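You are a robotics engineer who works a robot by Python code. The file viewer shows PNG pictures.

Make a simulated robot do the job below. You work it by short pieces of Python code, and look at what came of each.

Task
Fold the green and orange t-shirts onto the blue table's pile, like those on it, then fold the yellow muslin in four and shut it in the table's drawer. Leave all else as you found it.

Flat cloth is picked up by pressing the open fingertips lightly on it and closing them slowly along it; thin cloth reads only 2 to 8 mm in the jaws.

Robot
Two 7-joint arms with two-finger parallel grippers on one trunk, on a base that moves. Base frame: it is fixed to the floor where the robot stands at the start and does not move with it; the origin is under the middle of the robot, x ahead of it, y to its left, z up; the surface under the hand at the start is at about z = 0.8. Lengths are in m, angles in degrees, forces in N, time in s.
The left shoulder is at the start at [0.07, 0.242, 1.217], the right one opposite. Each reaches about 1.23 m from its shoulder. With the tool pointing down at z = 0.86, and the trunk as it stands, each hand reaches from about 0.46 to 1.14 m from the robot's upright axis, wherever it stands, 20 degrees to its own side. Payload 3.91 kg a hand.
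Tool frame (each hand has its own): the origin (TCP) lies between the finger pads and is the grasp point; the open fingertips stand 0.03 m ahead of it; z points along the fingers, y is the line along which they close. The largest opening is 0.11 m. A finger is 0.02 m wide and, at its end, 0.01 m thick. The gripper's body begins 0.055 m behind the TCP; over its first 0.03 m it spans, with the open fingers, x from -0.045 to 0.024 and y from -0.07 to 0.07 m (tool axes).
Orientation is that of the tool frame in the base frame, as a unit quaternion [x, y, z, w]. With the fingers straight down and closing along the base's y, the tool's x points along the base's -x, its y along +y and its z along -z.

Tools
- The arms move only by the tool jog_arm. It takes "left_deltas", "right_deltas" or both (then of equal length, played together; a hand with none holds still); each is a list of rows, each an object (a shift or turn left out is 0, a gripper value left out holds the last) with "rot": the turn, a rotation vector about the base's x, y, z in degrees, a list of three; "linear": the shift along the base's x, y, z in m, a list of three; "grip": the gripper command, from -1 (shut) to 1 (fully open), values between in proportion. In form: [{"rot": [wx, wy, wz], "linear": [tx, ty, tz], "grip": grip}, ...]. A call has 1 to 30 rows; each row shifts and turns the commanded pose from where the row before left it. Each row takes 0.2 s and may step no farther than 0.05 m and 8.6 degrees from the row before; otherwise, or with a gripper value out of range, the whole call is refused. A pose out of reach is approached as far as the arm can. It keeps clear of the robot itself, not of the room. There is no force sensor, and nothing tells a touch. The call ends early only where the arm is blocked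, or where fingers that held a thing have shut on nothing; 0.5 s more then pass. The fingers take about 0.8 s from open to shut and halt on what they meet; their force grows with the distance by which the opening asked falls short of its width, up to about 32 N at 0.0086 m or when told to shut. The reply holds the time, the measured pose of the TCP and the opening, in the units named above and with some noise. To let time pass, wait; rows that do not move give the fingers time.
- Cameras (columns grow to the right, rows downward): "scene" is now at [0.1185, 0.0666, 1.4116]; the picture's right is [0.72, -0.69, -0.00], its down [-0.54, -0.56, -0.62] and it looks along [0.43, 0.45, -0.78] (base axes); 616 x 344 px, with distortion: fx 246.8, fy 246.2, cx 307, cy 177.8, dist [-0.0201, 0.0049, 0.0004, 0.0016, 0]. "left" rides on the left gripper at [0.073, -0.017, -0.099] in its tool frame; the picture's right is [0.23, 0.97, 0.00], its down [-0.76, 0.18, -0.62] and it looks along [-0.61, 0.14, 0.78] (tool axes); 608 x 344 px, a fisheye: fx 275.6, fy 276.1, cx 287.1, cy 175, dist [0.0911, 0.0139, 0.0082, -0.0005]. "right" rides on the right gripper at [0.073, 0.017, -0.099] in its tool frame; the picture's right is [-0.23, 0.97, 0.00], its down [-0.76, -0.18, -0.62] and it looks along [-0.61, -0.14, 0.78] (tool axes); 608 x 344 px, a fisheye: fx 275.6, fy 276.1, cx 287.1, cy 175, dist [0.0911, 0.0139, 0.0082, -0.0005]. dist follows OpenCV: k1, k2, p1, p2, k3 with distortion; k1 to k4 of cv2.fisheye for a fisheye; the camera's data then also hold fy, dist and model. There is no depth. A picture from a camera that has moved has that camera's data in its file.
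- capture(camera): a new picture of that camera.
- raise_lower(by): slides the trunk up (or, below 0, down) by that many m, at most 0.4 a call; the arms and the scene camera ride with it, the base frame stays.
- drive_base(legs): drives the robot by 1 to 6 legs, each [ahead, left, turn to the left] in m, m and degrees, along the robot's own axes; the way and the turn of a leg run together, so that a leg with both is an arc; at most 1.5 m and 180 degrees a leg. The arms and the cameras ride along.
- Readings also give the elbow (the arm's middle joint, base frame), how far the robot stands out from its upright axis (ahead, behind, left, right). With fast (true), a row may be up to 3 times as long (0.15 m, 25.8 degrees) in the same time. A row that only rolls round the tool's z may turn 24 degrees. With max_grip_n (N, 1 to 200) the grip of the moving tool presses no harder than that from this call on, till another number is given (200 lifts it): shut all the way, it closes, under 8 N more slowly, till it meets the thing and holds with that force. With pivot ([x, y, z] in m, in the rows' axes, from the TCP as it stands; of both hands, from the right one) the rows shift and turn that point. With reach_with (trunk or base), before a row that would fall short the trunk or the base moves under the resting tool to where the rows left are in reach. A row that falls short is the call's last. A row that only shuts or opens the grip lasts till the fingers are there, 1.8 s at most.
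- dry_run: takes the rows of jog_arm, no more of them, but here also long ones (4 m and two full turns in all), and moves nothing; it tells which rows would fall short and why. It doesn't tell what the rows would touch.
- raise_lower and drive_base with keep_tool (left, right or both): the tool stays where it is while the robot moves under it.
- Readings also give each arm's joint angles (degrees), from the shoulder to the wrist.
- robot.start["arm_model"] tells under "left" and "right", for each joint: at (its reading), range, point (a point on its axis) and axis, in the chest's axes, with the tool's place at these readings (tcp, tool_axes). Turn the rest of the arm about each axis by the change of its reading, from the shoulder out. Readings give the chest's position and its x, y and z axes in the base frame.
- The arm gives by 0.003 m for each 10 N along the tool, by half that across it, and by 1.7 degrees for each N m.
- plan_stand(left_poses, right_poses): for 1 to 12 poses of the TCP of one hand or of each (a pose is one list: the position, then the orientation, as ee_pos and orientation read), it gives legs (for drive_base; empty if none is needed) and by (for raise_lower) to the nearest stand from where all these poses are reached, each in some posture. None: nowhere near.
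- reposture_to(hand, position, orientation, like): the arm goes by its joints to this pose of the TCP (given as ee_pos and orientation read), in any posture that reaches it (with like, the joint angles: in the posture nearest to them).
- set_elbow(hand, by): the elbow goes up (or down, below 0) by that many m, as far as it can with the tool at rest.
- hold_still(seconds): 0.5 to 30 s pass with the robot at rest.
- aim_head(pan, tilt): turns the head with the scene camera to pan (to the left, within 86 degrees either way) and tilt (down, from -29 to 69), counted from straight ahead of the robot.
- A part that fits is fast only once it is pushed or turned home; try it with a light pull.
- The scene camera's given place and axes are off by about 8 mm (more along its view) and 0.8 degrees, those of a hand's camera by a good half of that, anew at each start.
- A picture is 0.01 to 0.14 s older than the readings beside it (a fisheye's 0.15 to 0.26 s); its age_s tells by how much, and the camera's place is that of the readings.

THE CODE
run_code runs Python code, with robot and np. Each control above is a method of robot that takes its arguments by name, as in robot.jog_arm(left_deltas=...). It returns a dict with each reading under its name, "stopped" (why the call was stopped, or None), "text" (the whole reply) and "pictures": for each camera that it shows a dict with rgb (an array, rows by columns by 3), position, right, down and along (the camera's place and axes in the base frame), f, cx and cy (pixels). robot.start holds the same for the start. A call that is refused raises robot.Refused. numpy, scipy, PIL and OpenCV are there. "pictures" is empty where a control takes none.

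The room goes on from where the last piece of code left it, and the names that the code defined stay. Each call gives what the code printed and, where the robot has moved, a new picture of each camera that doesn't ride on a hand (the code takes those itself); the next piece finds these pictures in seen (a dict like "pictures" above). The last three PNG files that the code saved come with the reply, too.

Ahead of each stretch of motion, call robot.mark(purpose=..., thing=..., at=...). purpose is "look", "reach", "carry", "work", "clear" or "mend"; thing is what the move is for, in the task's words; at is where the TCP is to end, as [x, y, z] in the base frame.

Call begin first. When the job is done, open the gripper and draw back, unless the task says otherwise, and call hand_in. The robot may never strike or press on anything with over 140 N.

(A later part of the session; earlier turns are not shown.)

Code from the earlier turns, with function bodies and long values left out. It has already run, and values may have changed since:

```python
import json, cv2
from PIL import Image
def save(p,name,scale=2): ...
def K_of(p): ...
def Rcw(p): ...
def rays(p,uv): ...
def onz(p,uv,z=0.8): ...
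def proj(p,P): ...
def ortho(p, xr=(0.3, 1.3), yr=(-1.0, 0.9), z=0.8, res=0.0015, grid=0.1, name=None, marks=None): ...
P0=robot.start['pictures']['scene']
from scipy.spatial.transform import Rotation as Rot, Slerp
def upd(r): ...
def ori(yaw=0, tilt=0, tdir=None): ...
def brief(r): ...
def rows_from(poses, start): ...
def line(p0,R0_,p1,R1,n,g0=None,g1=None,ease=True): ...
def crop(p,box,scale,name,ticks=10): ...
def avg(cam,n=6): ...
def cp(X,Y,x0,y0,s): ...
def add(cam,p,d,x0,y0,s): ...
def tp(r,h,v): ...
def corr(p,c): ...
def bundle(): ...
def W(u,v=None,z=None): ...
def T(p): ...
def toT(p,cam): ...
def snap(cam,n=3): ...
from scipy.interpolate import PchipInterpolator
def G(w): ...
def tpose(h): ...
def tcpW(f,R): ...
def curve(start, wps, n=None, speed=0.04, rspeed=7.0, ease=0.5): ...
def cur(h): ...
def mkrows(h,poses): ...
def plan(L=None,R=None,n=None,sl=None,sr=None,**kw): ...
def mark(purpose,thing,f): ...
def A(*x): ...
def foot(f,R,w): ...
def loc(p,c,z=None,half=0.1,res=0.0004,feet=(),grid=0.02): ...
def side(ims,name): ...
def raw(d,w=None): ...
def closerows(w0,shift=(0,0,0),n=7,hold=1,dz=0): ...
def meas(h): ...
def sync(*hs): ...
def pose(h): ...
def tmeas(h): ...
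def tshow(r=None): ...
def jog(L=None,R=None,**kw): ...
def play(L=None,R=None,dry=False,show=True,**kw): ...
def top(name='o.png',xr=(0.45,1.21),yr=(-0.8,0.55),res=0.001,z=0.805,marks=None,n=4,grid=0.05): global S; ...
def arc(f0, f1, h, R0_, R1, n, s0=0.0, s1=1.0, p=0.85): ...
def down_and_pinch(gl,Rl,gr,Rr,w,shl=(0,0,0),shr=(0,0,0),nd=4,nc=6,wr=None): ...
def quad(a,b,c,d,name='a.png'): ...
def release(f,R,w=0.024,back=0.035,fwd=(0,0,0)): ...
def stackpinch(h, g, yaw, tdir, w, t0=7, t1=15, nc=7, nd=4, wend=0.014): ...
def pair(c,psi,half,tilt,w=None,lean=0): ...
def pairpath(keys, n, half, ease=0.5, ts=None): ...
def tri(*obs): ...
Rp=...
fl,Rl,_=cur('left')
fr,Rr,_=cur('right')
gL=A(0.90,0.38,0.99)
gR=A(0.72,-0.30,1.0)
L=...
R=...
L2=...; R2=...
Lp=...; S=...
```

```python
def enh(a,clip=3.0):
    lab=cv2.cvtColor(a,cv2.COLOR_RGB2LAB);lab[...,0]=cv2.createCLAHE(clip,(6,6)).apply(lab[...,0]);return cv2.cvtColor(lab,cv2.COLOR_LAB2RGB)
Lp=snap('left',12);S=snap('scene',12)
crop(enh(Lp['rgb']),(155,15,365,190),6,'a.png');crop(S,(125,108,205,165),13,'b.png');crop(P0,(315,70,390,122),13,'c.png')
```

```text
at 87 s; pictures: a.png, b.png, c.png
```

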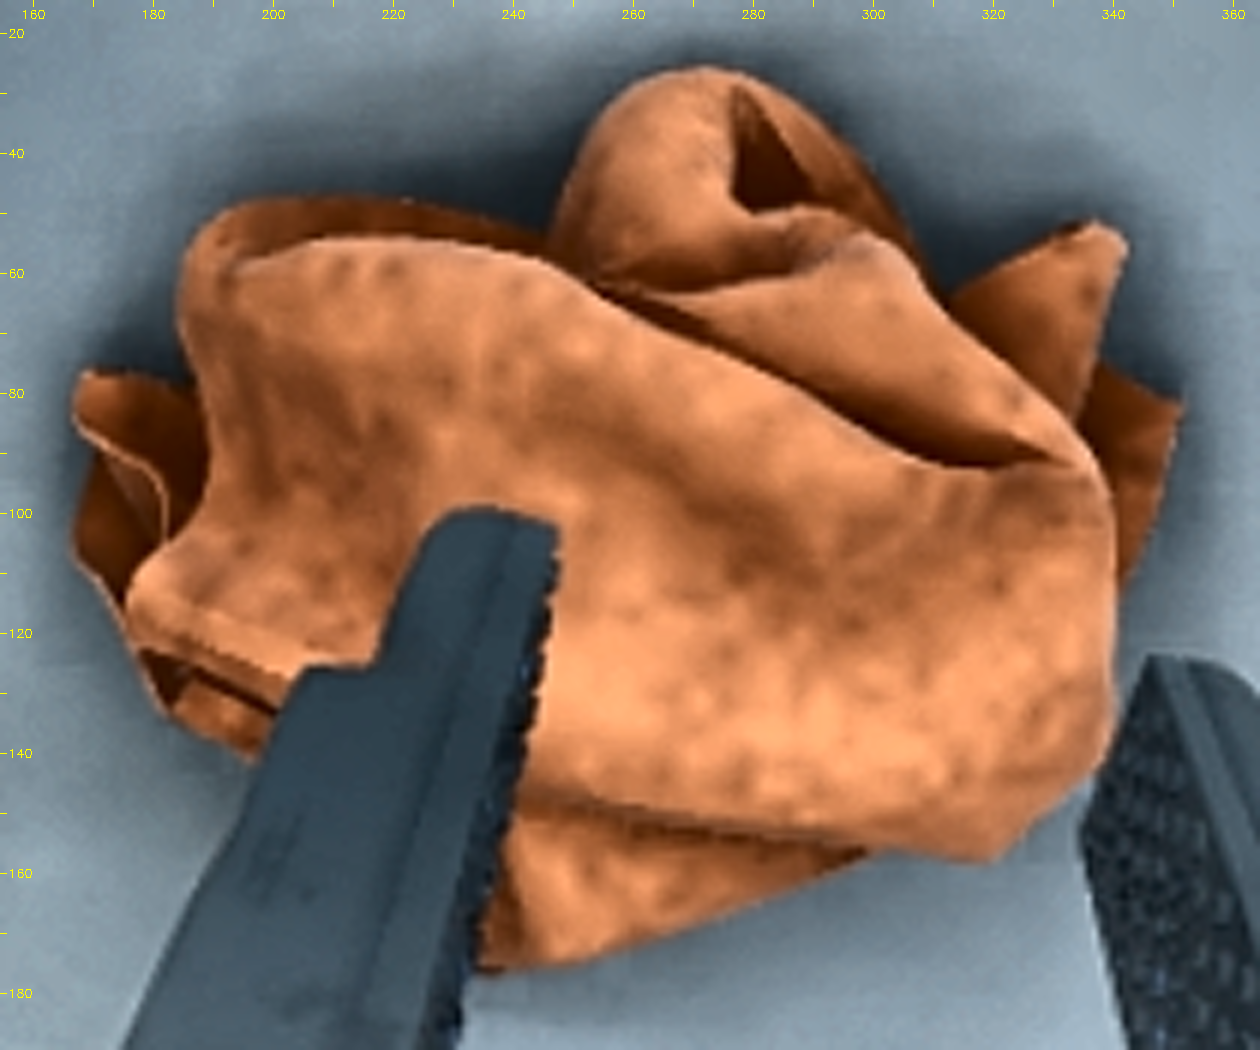

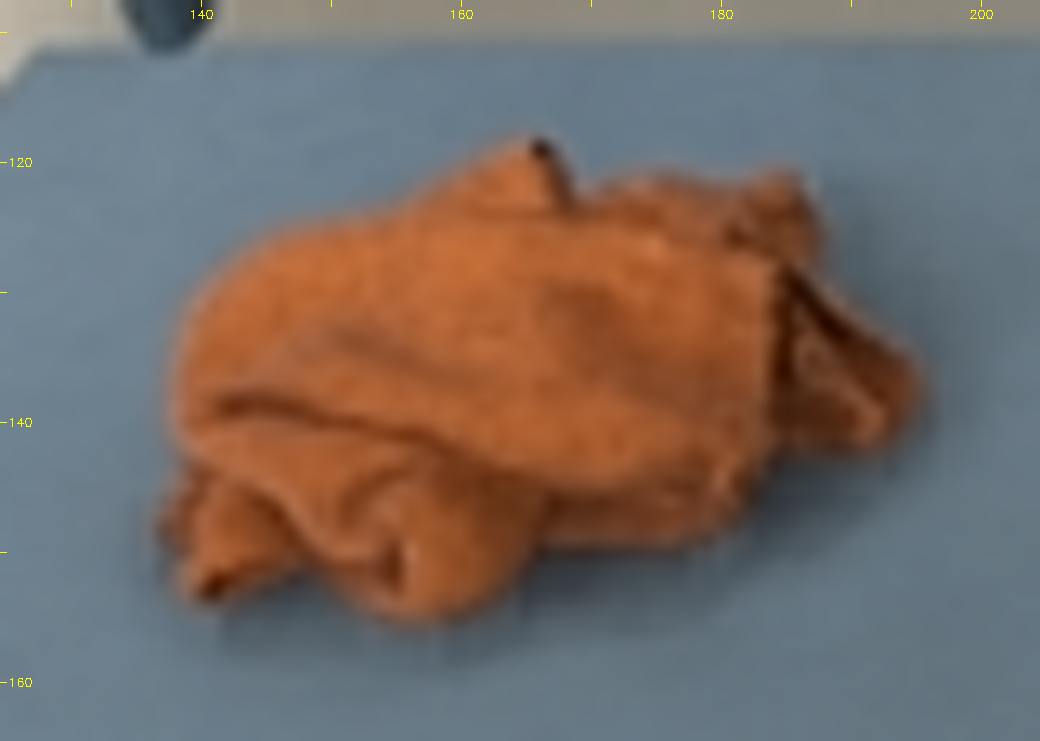

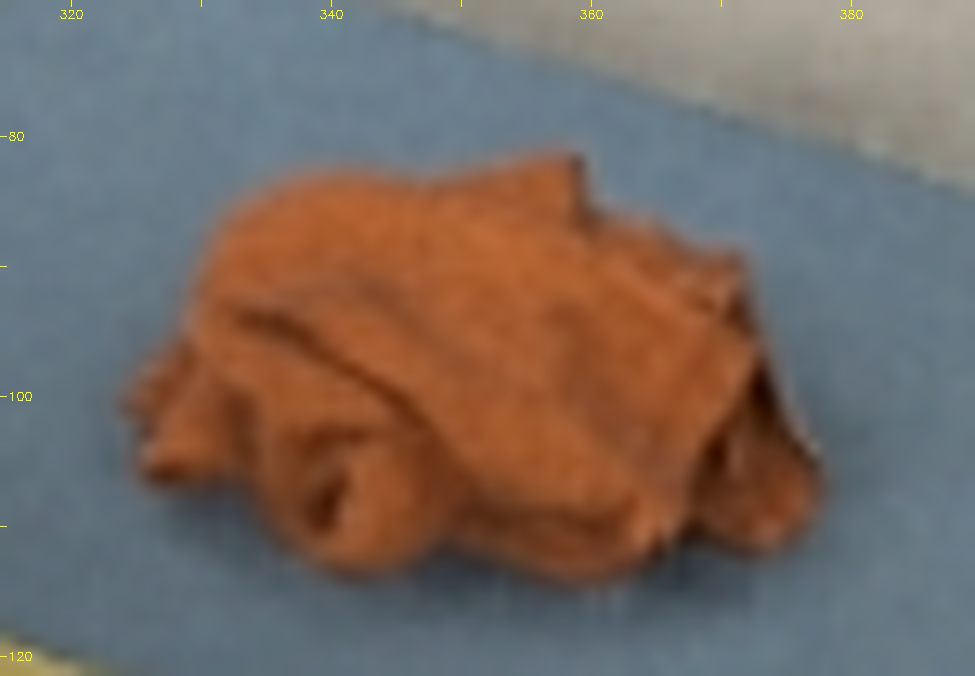

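```python
g=A(0.955,0.225,0.885)
L,_=plan([(g,ori(65),.06)],None)
if play(L,None,dry=True):
    mark('reach','orange t-shirt',g);play(L,None)
    La=Lp;Lp=snap('left',10);save(enh(Lp['rgb'],2),'a.png',2.2)
```

```text
dry 11 every row is in reach
t 89.9 stopped None
  left tip [0.9555 0.2253 0.8851] off mm [0.5 0.3 0.1] deg 0.5 z [ 0.01  0.   -1.  ] y [-0.91  0.42 -0.  ] w 0.0591 q [103, 45, -124, 77, 105, -68, 92] elb [0.51 0.4  1.29]
  right tip [ 0.7195 -0.2998  0.9999] off mm [-0.5  0.2 -0.1] deg 0.7 z [-0.01 -0.   -1.  ] y [-0.87  0.5   0.01] w 0.0496 q [91, 41, -90, 116, 91, -91, 14] elb [ 0.54 -0.77  1.22]
at 90 s; pictures: scene, a.png
```

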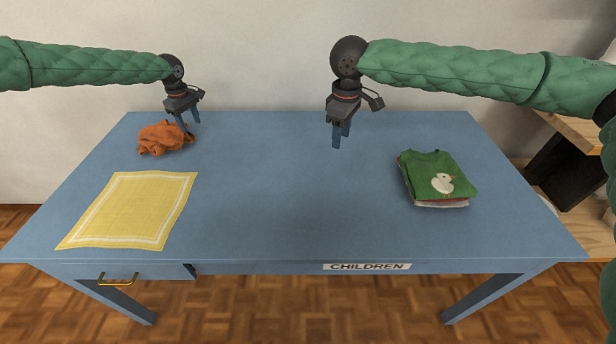

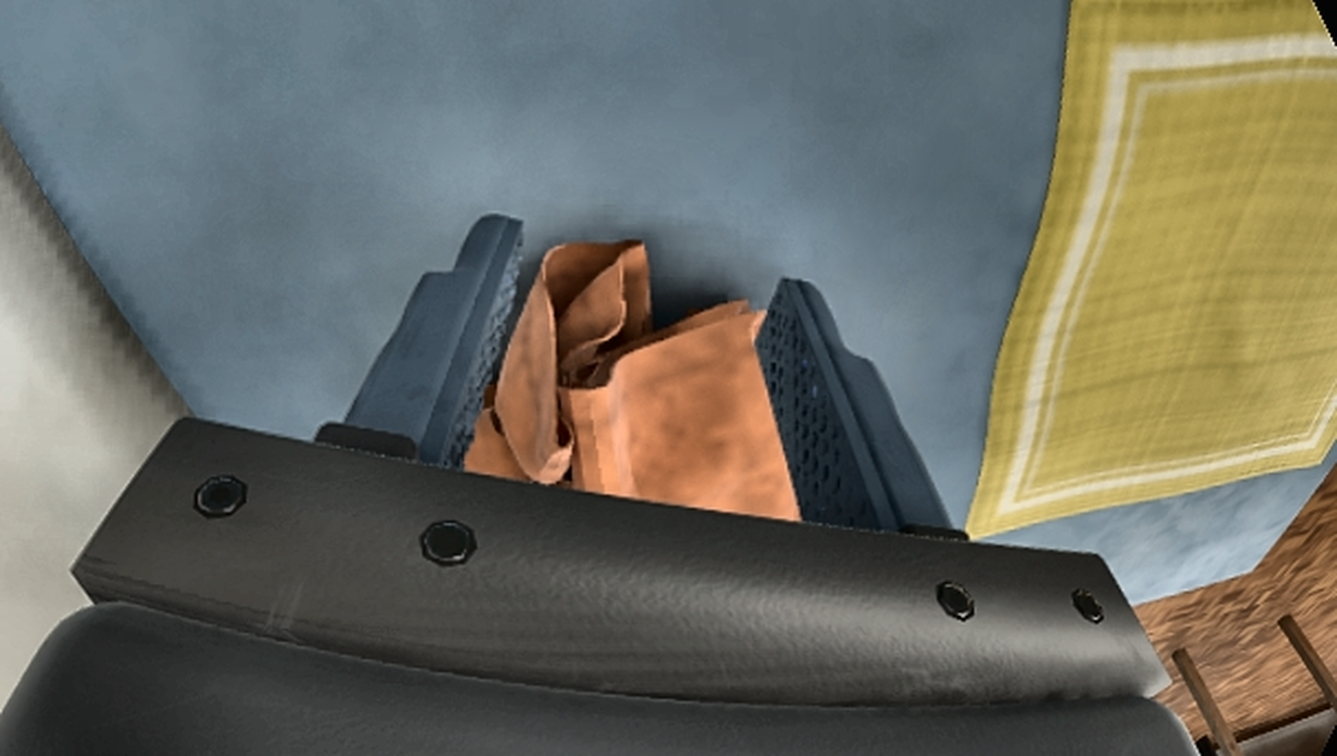

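```python
crop(Lp,(200,95,375,245),7,'a.png')
print(tri((La,(167.5,78)),(Lp,(292,110))),tri((La,(166.5,104)),(Lp,(249,114))),tri((La,(176,113)),(Lp,(278,168))))
```

```text
(array([0.9599, 0.2487, 0.814 ]), [0.7, 0.7]) (array([0.9947, 0.2466, 0.8113]), [1.2, 1.2]) (array([0.9774, 0.2735, 0.8546]), [3.6, 3.6])
at 90 s; pictures: a.png
```

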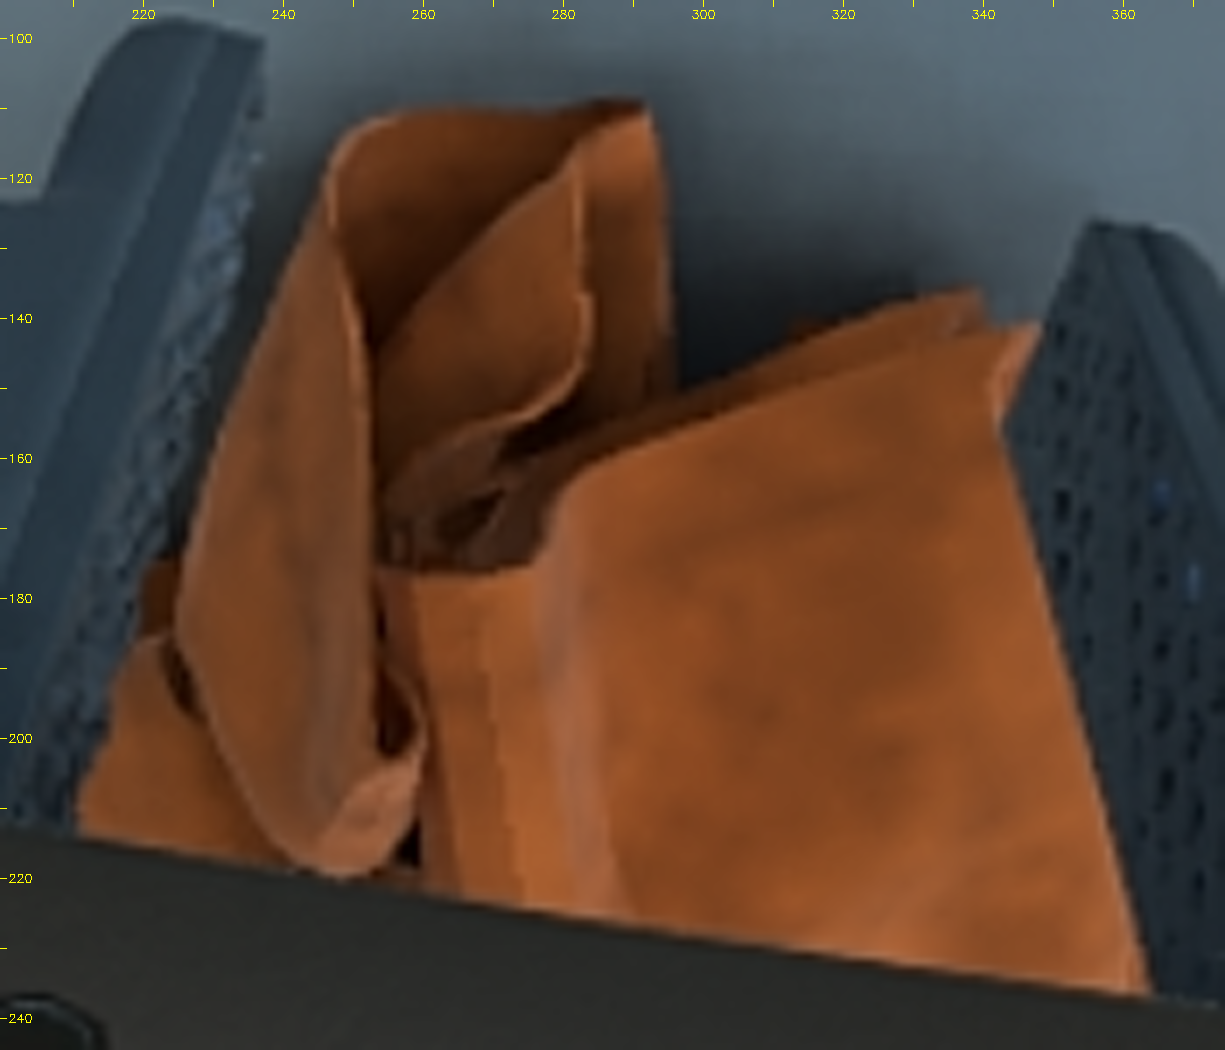

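```python
g=A(0.967,0.258,0.8025);Rg=ori(80)
L,_=plan([(A(0.966,0.254,0.85),Rg,.036),(g,Rg,None)],None,n=6)
L+=[L[-1]]+[(g,Rg,.036*(1-(i+1)/5)) for i in range(5)]+[(g,Rg,0)]*2
if play(L,None,dry=True):
    mark('reach','orange t-shirt',g);play(L,None)
    Lp=snap('left');save(Lp,'a.png',2)
L2,_=plan([(A(0.94,0.22,0.95),ori(85,10,-90),None),(A(0.88,0.14,1.18),ori(90,45,-90),None),(A(0.78,-0.06,1.38),ori(90,75,-90),None)],None)
play(L2,None,dry=True)
```

```text
dry 14 every row is in reach
t 94.0 stopped None
  left tip [0.9675 0.2578 0.8029] off mm [ 0.5 -0.2  0.4] deg 0.3 z [ 0.  0. -1.] y [-0.99  0.17 -0.  ] w 0.0029 q [95, 44, -121, 70, 103, -65, 103] elb [0.52 0.4  1.23]
  right tip [ 0.7195 -0.2997  1.    ] off mm [-0.5  0.3  0. ] deg 0.6 z [-0.01 -0.   -1.  ] y [-0.87  0.5   0.01] w 0.0496 q [91, 41, -90, 116, 91, -91, 14] elb [ 0.54 -0.77  1.22]
dry 21 every row is in reach
at 94 s; pictures: scene, a.png
```

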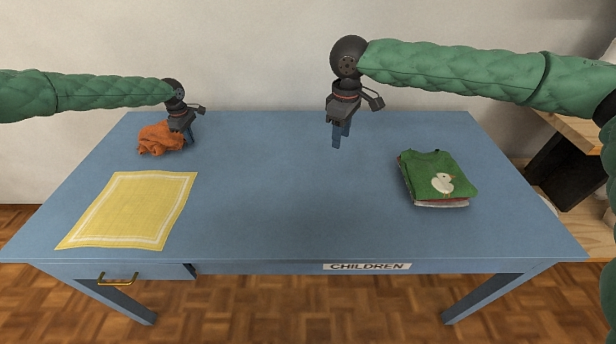

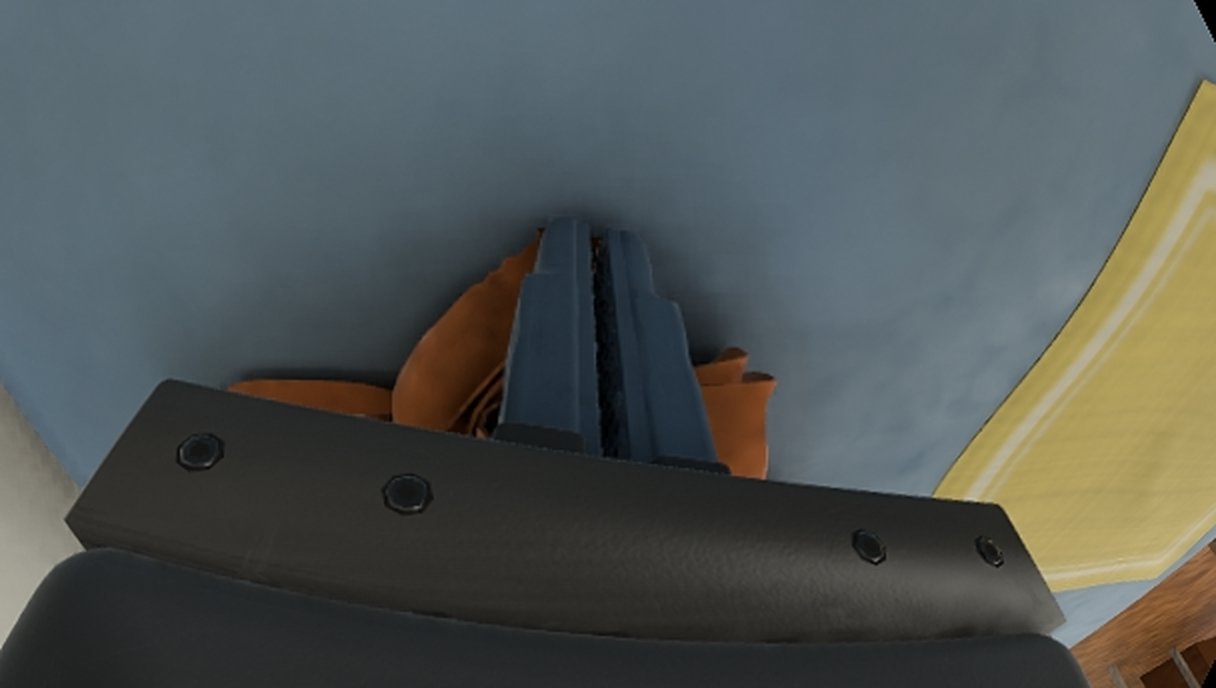

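```python
L2,_=plan([(A(0.96,0.23,0.95),ori(85,10,-90),None),(A(0.92,0.09,1.18),ori(90,45,-90),None),(A(0.76,-0.08,1.38),ori(90,75,-90),None)],None)
if play(L2,None,dry=True):
    mark('carry','orange t-shirt',L2[-1][0]);play(L2,None)
    r=upd(robot.aim_head(pan=0,tilt=30))
    S=snap('scene',8);crop(S,(160,0,420,300),3.5,'a.png');Rp=snap('right');save(Rp,'b.png',2)
```

```text
dry 21 every row is in reach
t 98.7 stopped None
  left tip [ 0.7599 -0.0796  1.379 ] off mm [-0.1  0.4 -1. ] deg 0.6 z [ 0.   -0.96 -0.27] y [-1.   -0.01  0.01] w 0.0029 q [95, 56, -71, 106, 148, -52, 134] elb [0.43 0.47 1.26]
  right tip [ 0.7191 -0.2997  0.9992] off mm [-0.9  0.3 -0.8] deg 0.6 z [-0.01 -0.   -1.  ] y [-0.87  0.5   0.01] w 0.0496 q [91, 41, -90, 116, 91, -91, 14] elb [ 0.54 -0.77  1.22]
at 106 s; pictures: scene, a.png, b.png
```

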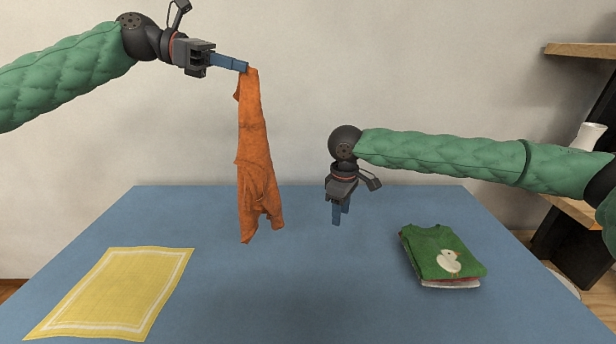

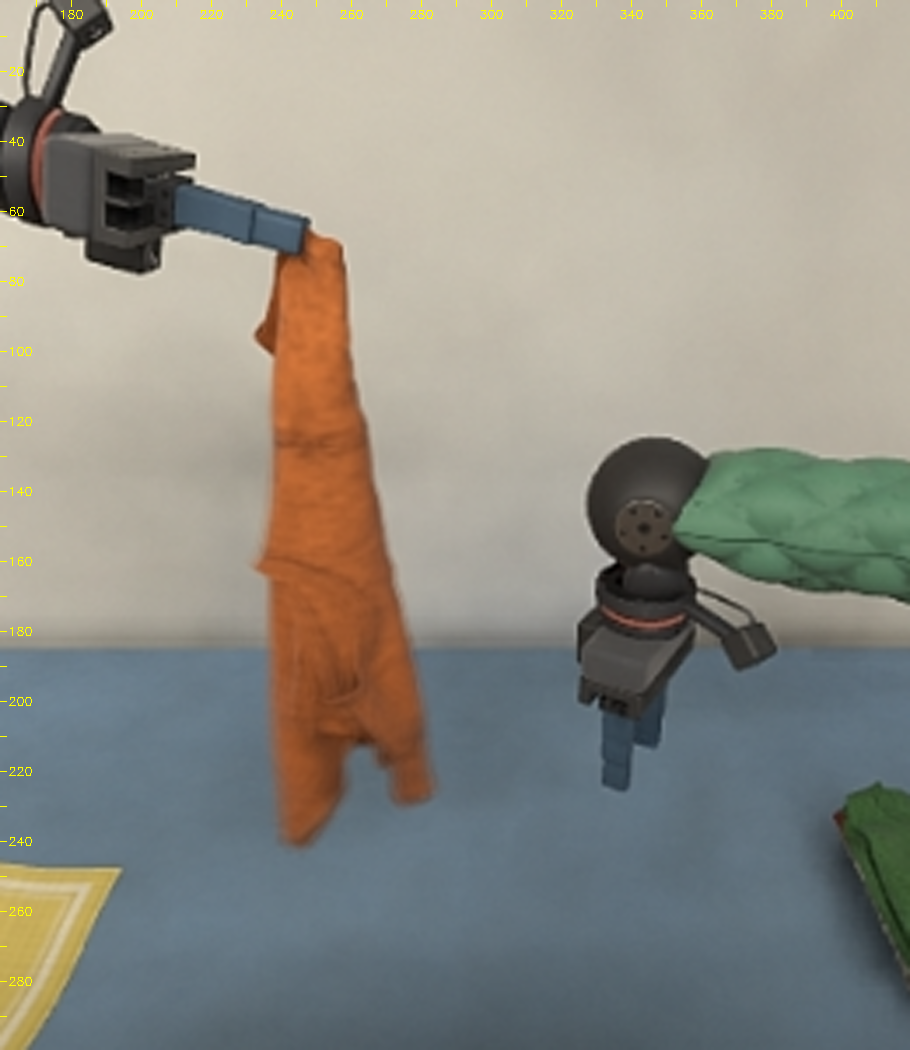

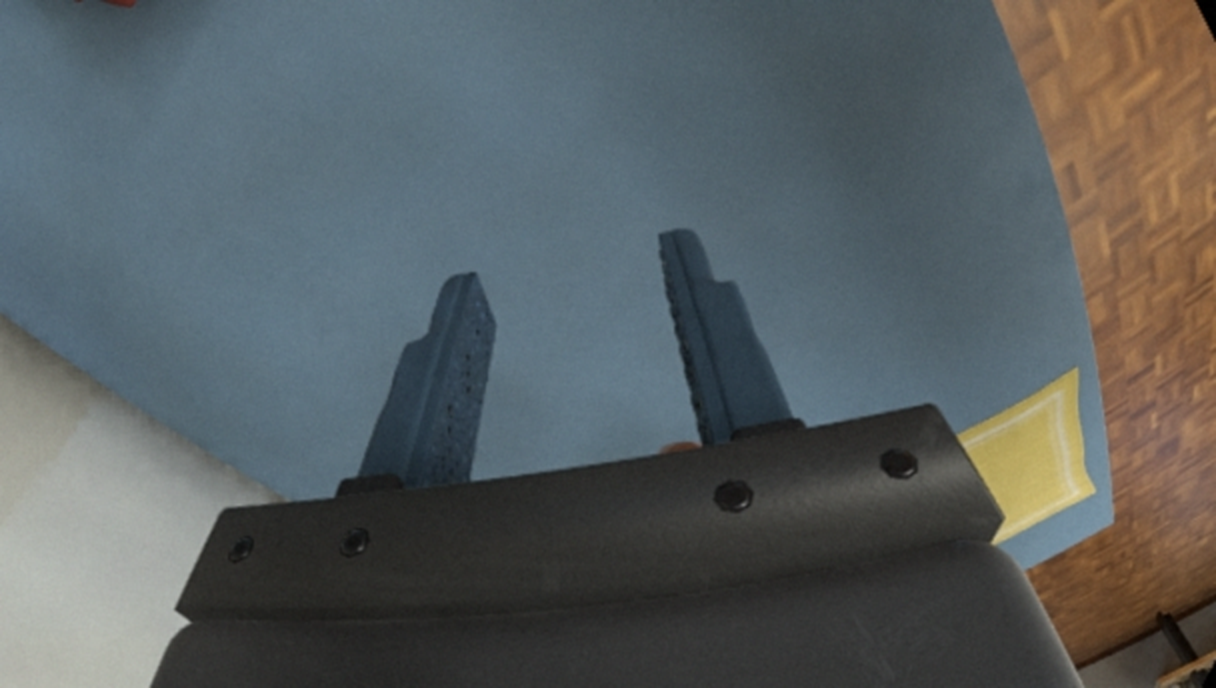

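```python
r=upd(robot.capture(camera='scene'))
a=snap('scene',1);b=snap('scene',1)
print(np.abs(a['rgb'].astype(int)-b['rgb']).mean())
S=snap('scene',10);crop(enh(S['rgb'],2),(200,50,320,255),6,'a.png');Lp=snap('left',5);save(enh(Lp['rgb'],2),'b.png',2)
def onu(p,uv,u):
    d=rays(p,uv);return p['position']+d*((u-p['position'][0])/d[:,0])[:,None]
print(onu(S,[(247,67),(250,125),(233,161),(258,195),(245,241),(278,228)],0.76))
```

```text
1.679232105104198
[[ 0.76       -0.07969108  1.38319494]
 [ 0.76       -0.07186912  1.25554383]
 [ 0.76       -0.01708441  1.159637  ]
 [ 0.76       -0.07114626  1.05307533]
 [ 0.76       -0.01225789  0.87611431]
 [ 0.76       -0.11999676  0.93064439]]
at 106 s; pictures: a.png, b.png
```

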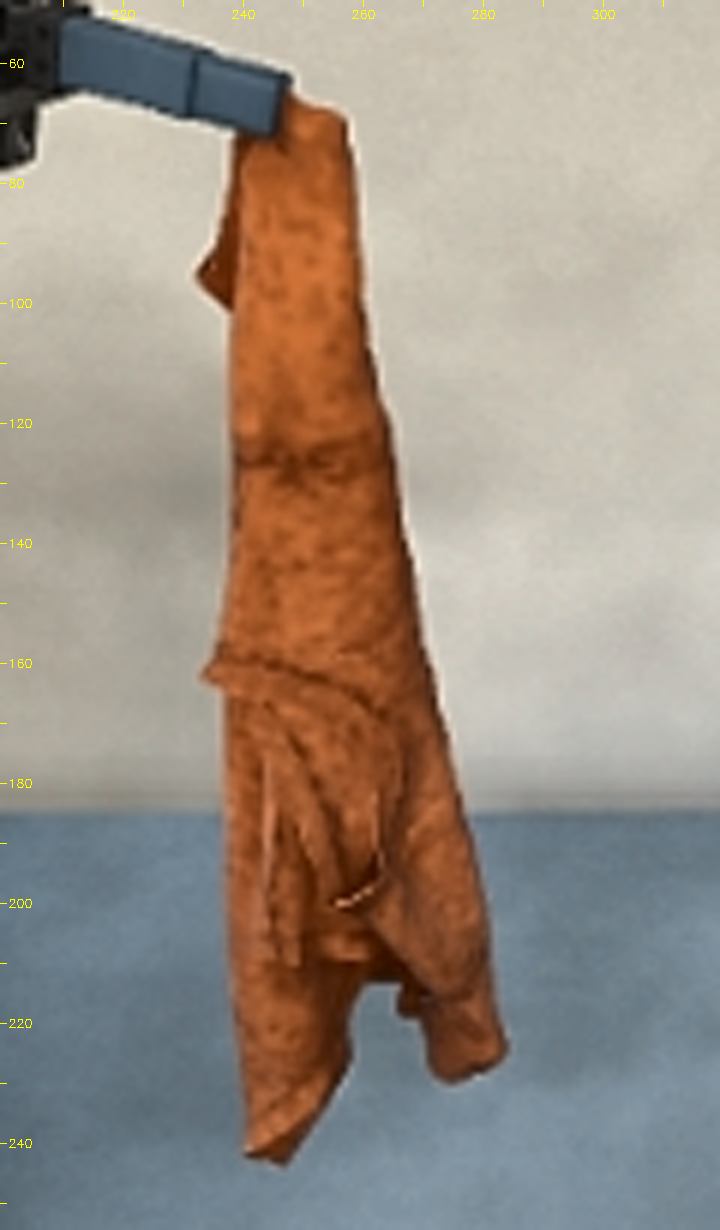

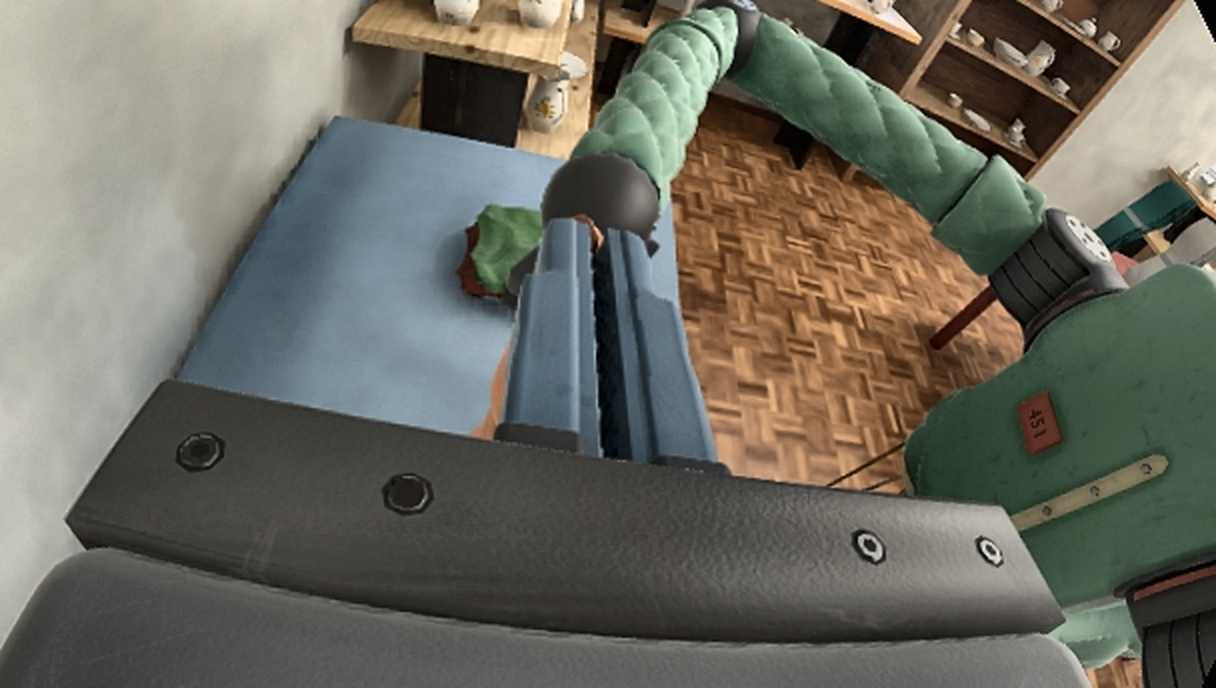

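```python
g=A(0.80,-0.25,0.94)
_,R=plan(None,[(g,ori(90,70,90),.07)])
if play(None,R,dry=True):
    mark('reach','orange t-shirt',g);play(None,R)
    Rp=snap('right',6);save(np.ascontiguousarray(enh(Rp['rgb'],2)[::-1,::-1]),'b.png',2.2);S=snap('scene',8);crop(enh(S['rgb'],2),(200,130,340,255),7,'a.png')
```

```text
dry 13 every row is in reach
t 109.5 stopped None
  left tip [ 0.76   -0.0802  1.3803] off mm [-0.  -0.2  0.3] deg 0.6 z [ 0.   -0.96 -0.27] y [-1.   -0.01  0.01] w 0.0029 q [95, 57, -71, 107, 148, -52, 134] elb [0.43 0.48 1.26]
  right tip [ 0.7991 -0.2502  0.9399] off mm [-0.9 -0.2 -0.1] deg 0.3 z [-0.01  0.94 -0.34] y [-1. -0.  0.] w 0.0706 q [54, 47, -63, 103, 124, -47, -64] elb [ 0.44 -0.81  1.  ]
at 110 s; pictures: scene, b.png, a.png
```

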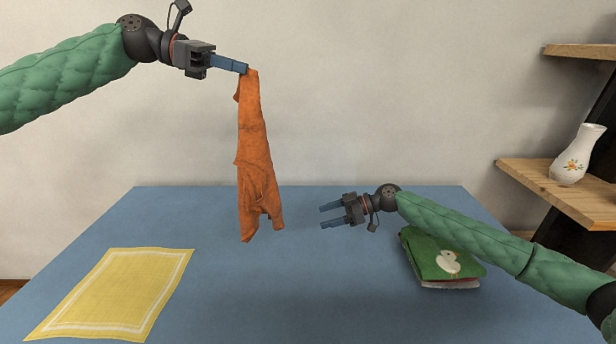

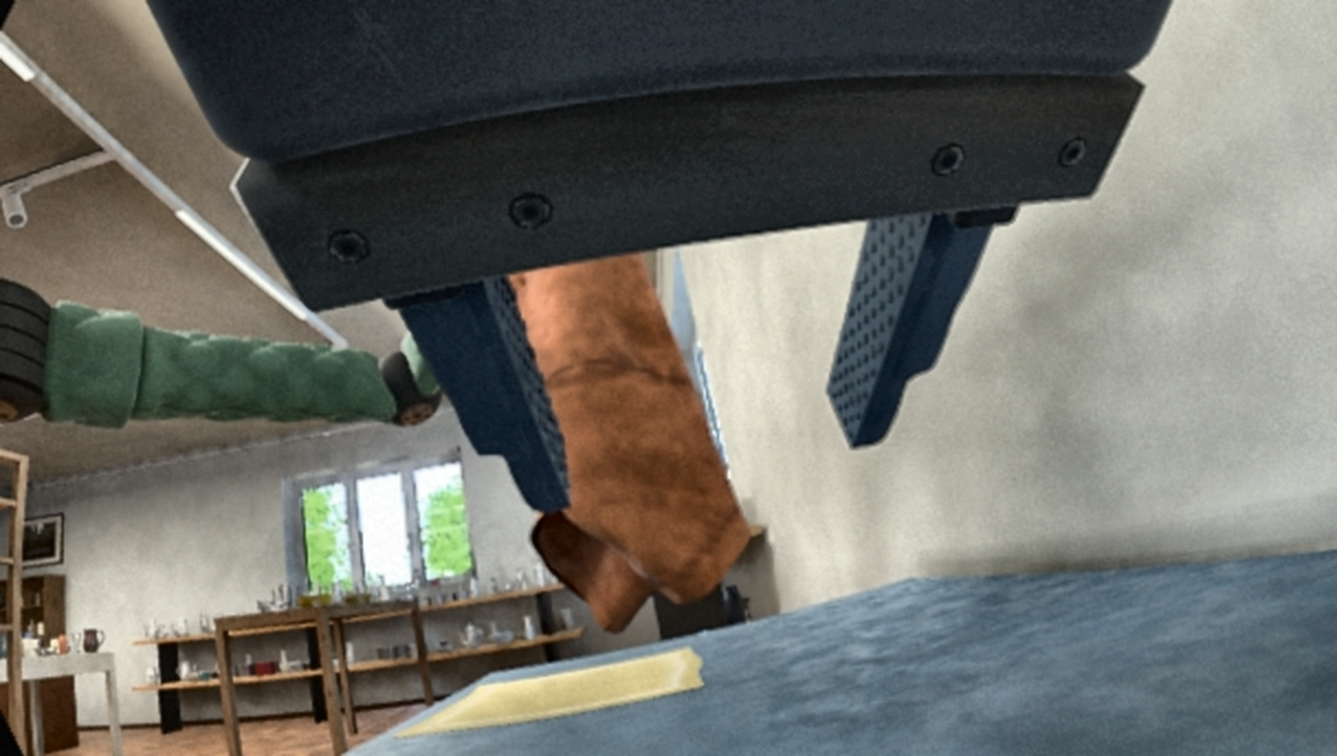

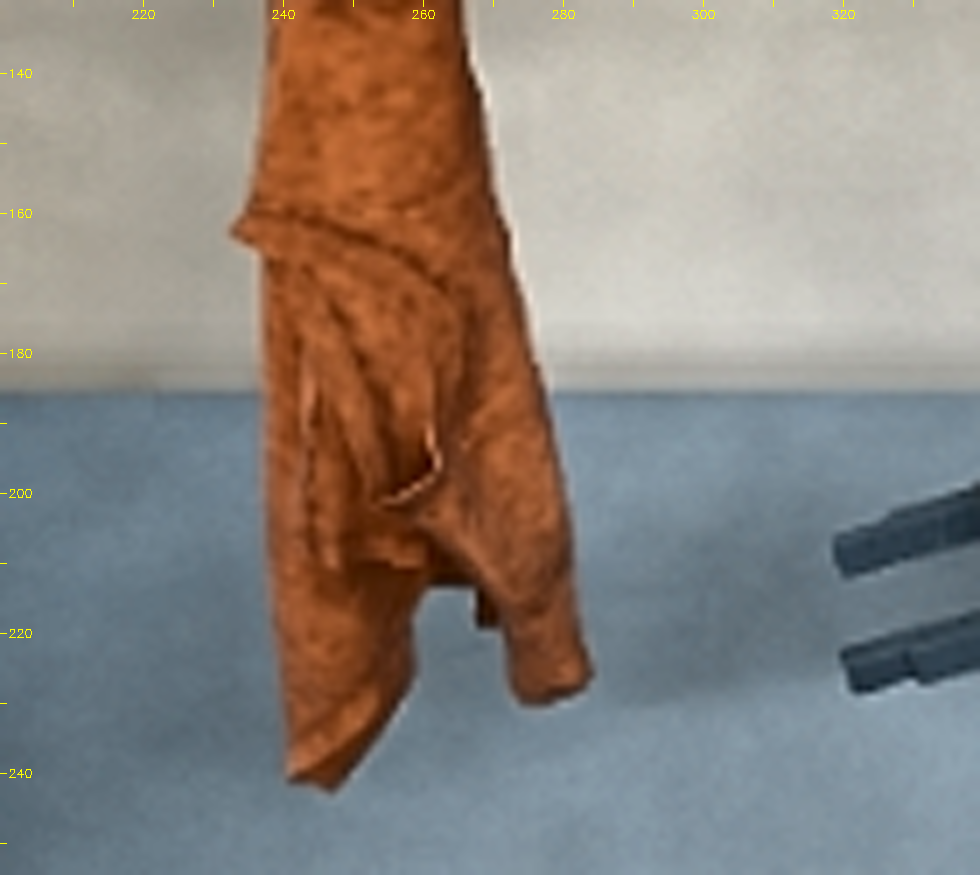

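```python
Rp=snap('right',12)
crop(enh(Rp['rgb'],2),(245,40,385,240),5,'a.png')
for a in [(297,70),(288,73),(267,102)]:
    for b in [(275,230),(283.5,226),(273,228),(268,218)]:
        print(a,b,tri((Rp,a),(S,b)))
print('hem',tri((Rp,(329,56)),(S,(247,242))),tri((Rp,(365,100)),(S,(241,240))))
```

```text
(297, 70) (275, 230) (array([ 0.7894, -0.106 ,  0.8982]), [0.3, 0.3])
(297, 70) (283.5, 226) (array([ 0.7926, -0.1335,  0.9041]), [6.4, 6.4])
(297, 70) (273, 228) (array([ 0.7917, -0.0994,  0.9002]), [3.5, 3.5])
(297, 70) (268, 218) (array([ 0.8024, -0.0829,  0.9119]), [19.7, 19.7])
(288, 73) (275, 230) (array([ 0.7967, -0.1052,  0.8964]), [3.4, 3.4])
(288, 73) (283.5, 226) (array([ 0.7993, -0.1329,  0.9025]), [3.1, 3.1])
(288, 73) (273, 228) (array([ 0.7993, -0.0985,  0.8984]), [0.2, 0.2])
(288, 73) (268, 218) (array([ 0.8107, -0.0812,  0.91  ]), [16.0, 16.0])
(267, 102) (275, 230) (array([ 0.8116, -0.1078,  0.9076]), [21.9, 21.9])
(267, 102) (283.5, 226) (array([ 0.8134, -0.1344,  0.9124]), [13.7, 13.7])
(267, 102) (273, 228) (array([ 0.8148, -0.1006,  0.9097]), [19.1, 19.1])
(267, 102) (268, 218) (array([ 0.8285, -0.0809,  0.9212]), [4.1, 4.1])
hem (array([ 0.7475, -0.0224,  0.8854]), [1.4, 1.4]) (array([ 0.7054, -0.0213,  0.9463]), [6.0, 6.0])
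at 110 s; pictures: a.png
```

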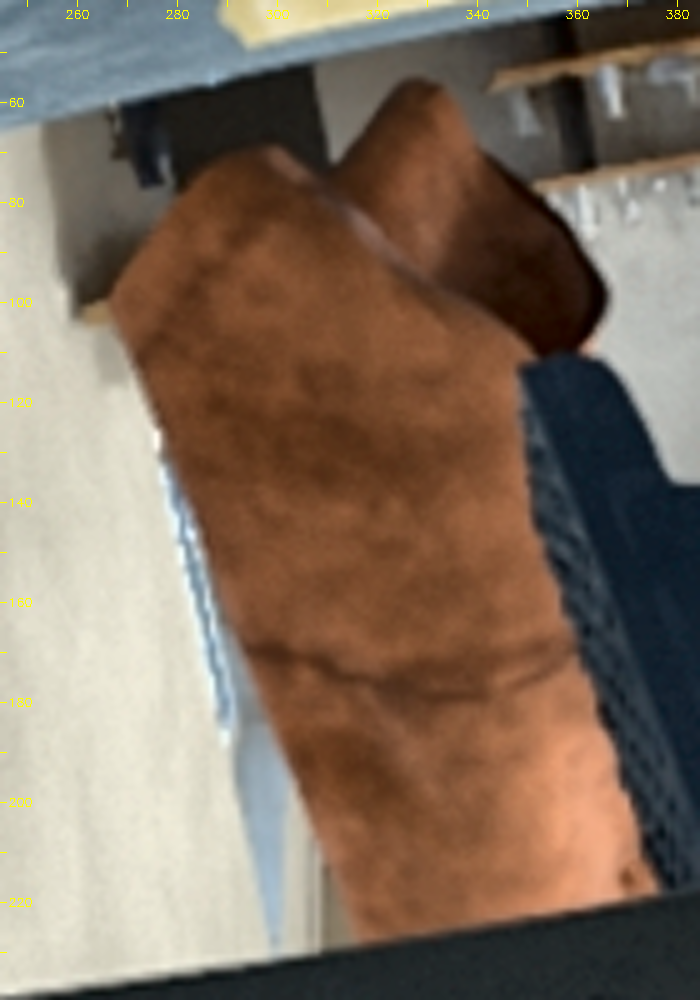

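```python
g=A(0.795,-0.095,0.906);Rg=ori(90,70,90)
_,R=plan(None,[(A(0.796,-0.17,0.92),Rg,None),(g,Rg,None)],n=7)
R+=[(g,Rg,.07*(1-(i+1)/6)) for i in range(6)]+[(g,Rg,0)]*2
if play(None,R,dry=True):
    mark('reach','orange t-shirt',g);play(None,R)
    Rp=snap('right',4);save(np.ascontiguousarray(enh(Rp['rgb'],2)[::-1,::-1]),'b.png',2);S=snap('scene',5);crop(enh(S['rgb'],2),(200,130,340,255),7,'a.png')
```

```text
dry 15 every row is in reach
t 120.3 stopped None
  left tip [ 0.7601 -0.0794  1.3801] off mm [0.1 0.6 0.1] deg 0.6 z [ 0.   -0.96 -0.27] y [-1.   -0.01  0.01] w 0.0029 q [95, 56, -71, 107, 148, -52, 134] elb [0.43 0.47 1.26]
  right tip [ 0.7944 -0.095   0.9052] off mm [-0.6  0.  -0.8] deg 0.8 z [-0.01  0.94 -0.35] y [-1.   -0.01  0.01] w 0.0034 q [58, 34, -71, 100, 114, -38, -55] elb [ 0.51 -0.72  0.98]
at 120 s; pictures: scene, b.png, a.png
```

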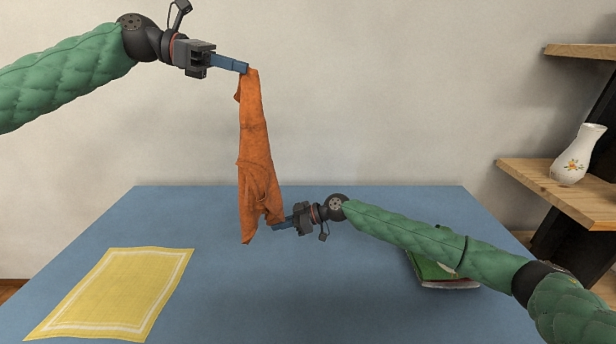

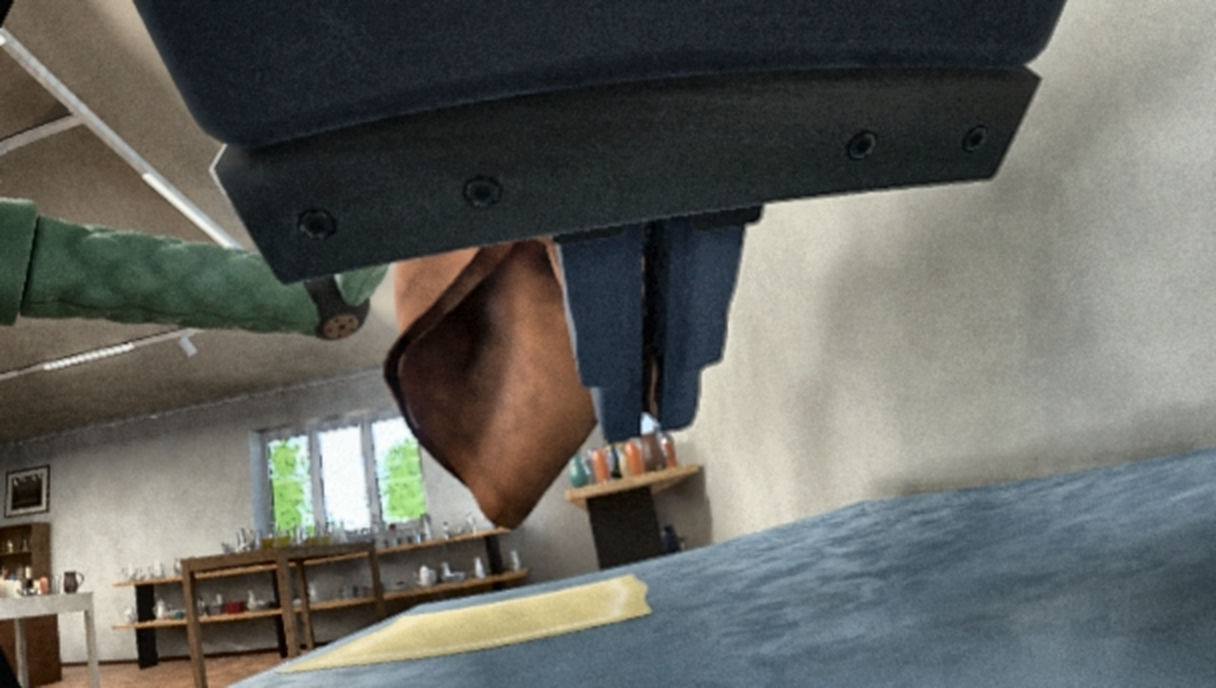

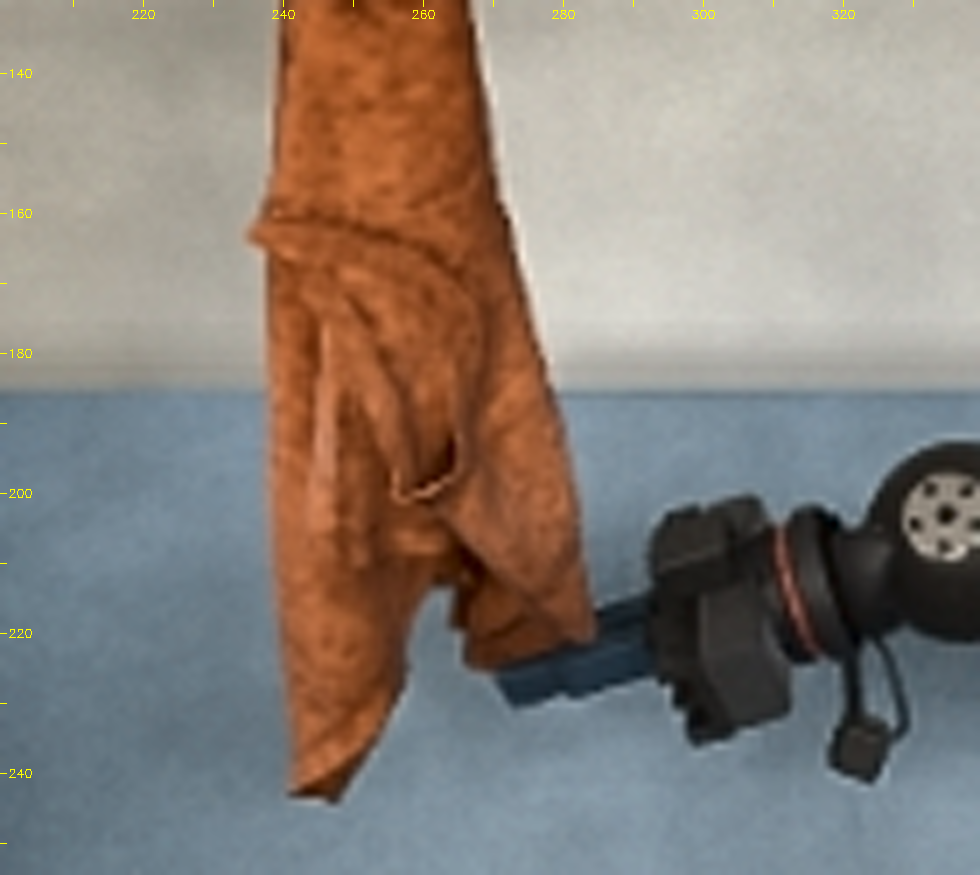

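```python
n=20;L=[];R=[]
fl,Rl,_=cur('left');fr,Rr,_=cur('right')
sll=Slerp([0,1],Rot.concatenate([Rl,ori(90,55,-90)]));slr=Slerp([0,1],Rot.concatenate([Rr,ori(90,55,90)]))
c0=(fl+fr)/2;c1=A(0.74,-0.17,1.30)
for i in range(1,n+1):
    s=i/n;s=.4*s+.6*(.5-.5*np.cos(np.pi*s))
    a=np.radians(88*(1-s));hw=0.238-0.03*np.sin(np.pi*s)-0.005*s
    c=c0+(c1-c0)*s+[0,0,0.03*np.sin(np.pi*s)];e=A(-0.0173*(1-s)/0.238,np.cos(a),np.sin(a))
    L.append((c+e*hw,sll(s),None));R.append((c-e*hw,slr(s),None))
if play(L,R,dry=True):
    mark('work','orange t-shirt',R[-1][0]);play(L,R)
    robot.capture(camera='scene');S=snap('scene',3);S=snap('scene',5);crop(enh(S['rgb'],2),(170,50,450,260),4.5,'a.png')
```

```text
dry 20 every row is in reach
t 124.8 stopped None
  left tip [0.7403 0.0612 1.3005] off mm [ 0.3 -1.8  0.5] deg 0.6 z [ 0.   -0.82 -0.58] y [-1.   -0.01  0.01] w 0.0029 q [97, 66, -74, 106, 139, -72, 133] elb [0.36 0.52 1.26]
  right tip [ 0.7392 -0.4027  1.3   ] off mm [-0.8  0.3  0. ] deg 0.7 z [-0.01  0.82 -0.58] y [-1.   -0.    0.01] w 0.0034 q [84, 60, -58, 108, 130, -73, -38] elb [ 0.41 -0.89  1.21]
at 126 s; pictures: scene, a.png
```

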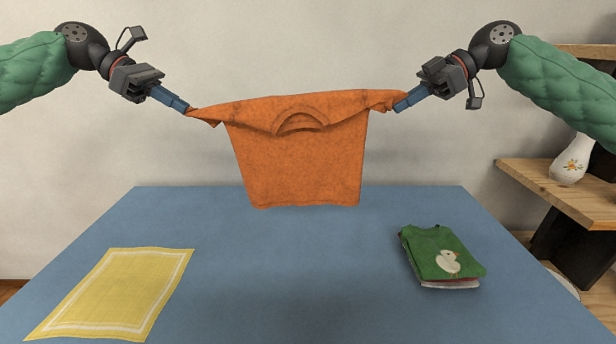

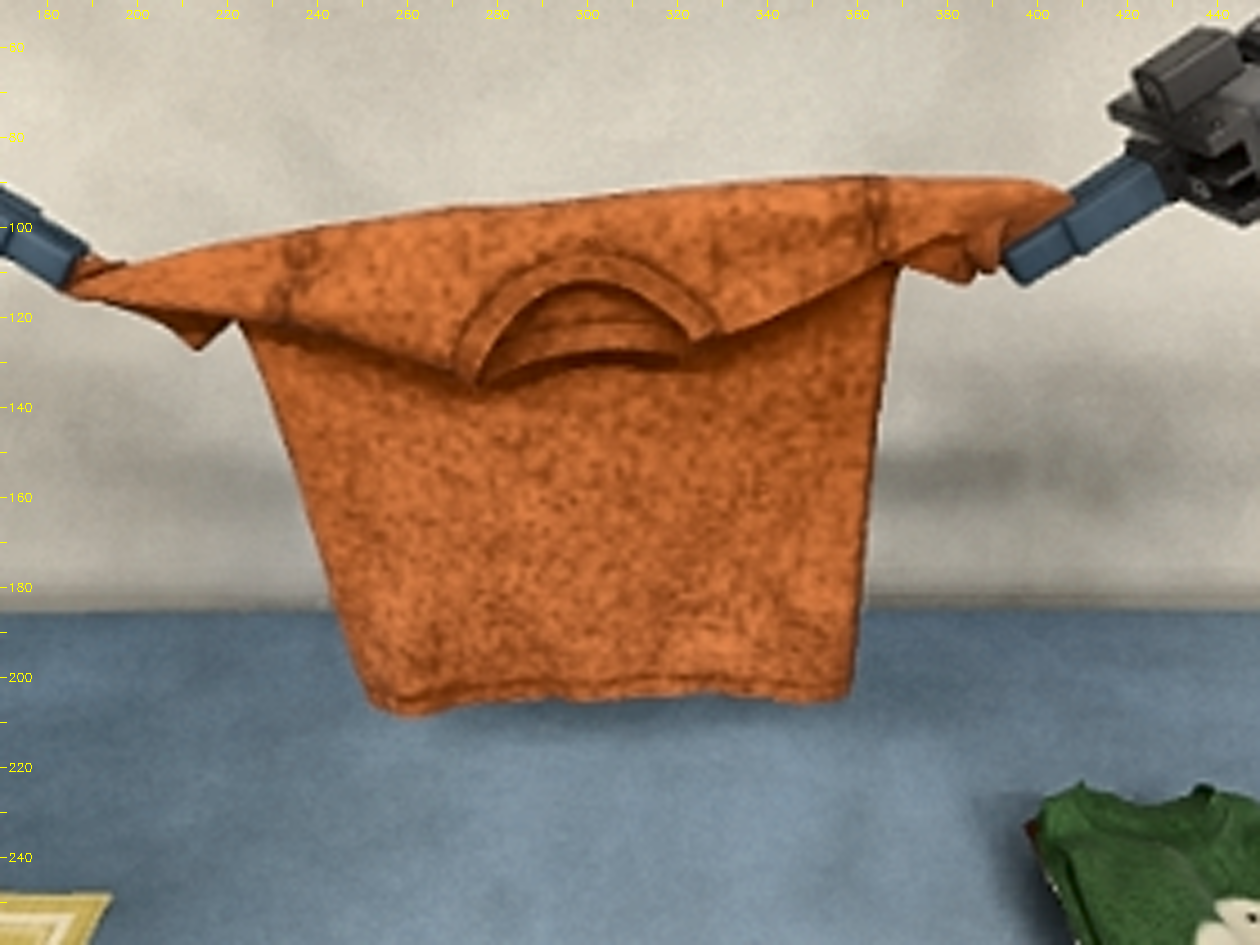

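```python
print(onu(S,[(252,206),(358,204),(305,204),(223,121),(369,108),(275,134),(329,123),(300,94)],0.75).round(3))
def spread(keys,n,ease=.5):
    # keys rows: u,v,z,rot,half,leanL,leanR,trail
    K=np.array(keys,float)
    d=[max(np.linalg.norm(K[i+1,:3]-K[i,:3])/0.04+abs(K[i+1,3]-K[i,3])/9,0.3) for i in range(len(K)-1)];ts=np.r_[0,np.cumsum(d)]
    s=np.arange(1,n+1)/n; s=(1-ease)*s+ease*(.5-.5*np.cos(np.pi*s))
    Q=PchipInterpolator(ts,K)(np.clip(s*ts[-1],0,ts[-1]));L=[];R=[]
    for q in Q:
        Z=Rot.from_euler('z',q[3],degrees=True);e=Z.apply([0,1,0]);Tr=Rot.from_euler('y',q[7],degrees=True)
        L.append((q[:3]+e*q[4],Z*Tr*ori(90,q[5],-90),None));R.append((q[:3]-e*q[4],Z*Tr*ori(90,q[6],90),None))
    return L,R
k1=[(0.74,-0.17,1.30,0,0.233,55,55,0),(0.77,-0.02,1.25,-45,0.229,28,50,0),(0.785,0.08,1.17,-90,0.229,0,40,0)]
k2=[k1[-1],(0.785,0.04,1.10,-90,0.229,0,38,5),(0.785,-0.12,0.97,-90,0.229,0,32,20),(0.785,-0.25,0.825,-90,0.229,0,25,30)]
L,R=spread(k1,16);L3,R3=spread(k2,14)
play(L+L3,R+R3,dry=True)
```

```text
[[ 0.75  -0.053  1.025]
 [ 0.75  -0.353  1.031]
 [ 0.75  -0.203  1.032]
 [ 0.75  -0.013  1.272]
 [ 0.75  -0.349  1.302]
 [ 0.75  -0.132  1.24 ]
 [ 0.75  -0.26   1.267]
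 [ 0.75  -0.193  1.332]]
dry 30 every row is in reach
at 126 s; pictures: scene
```

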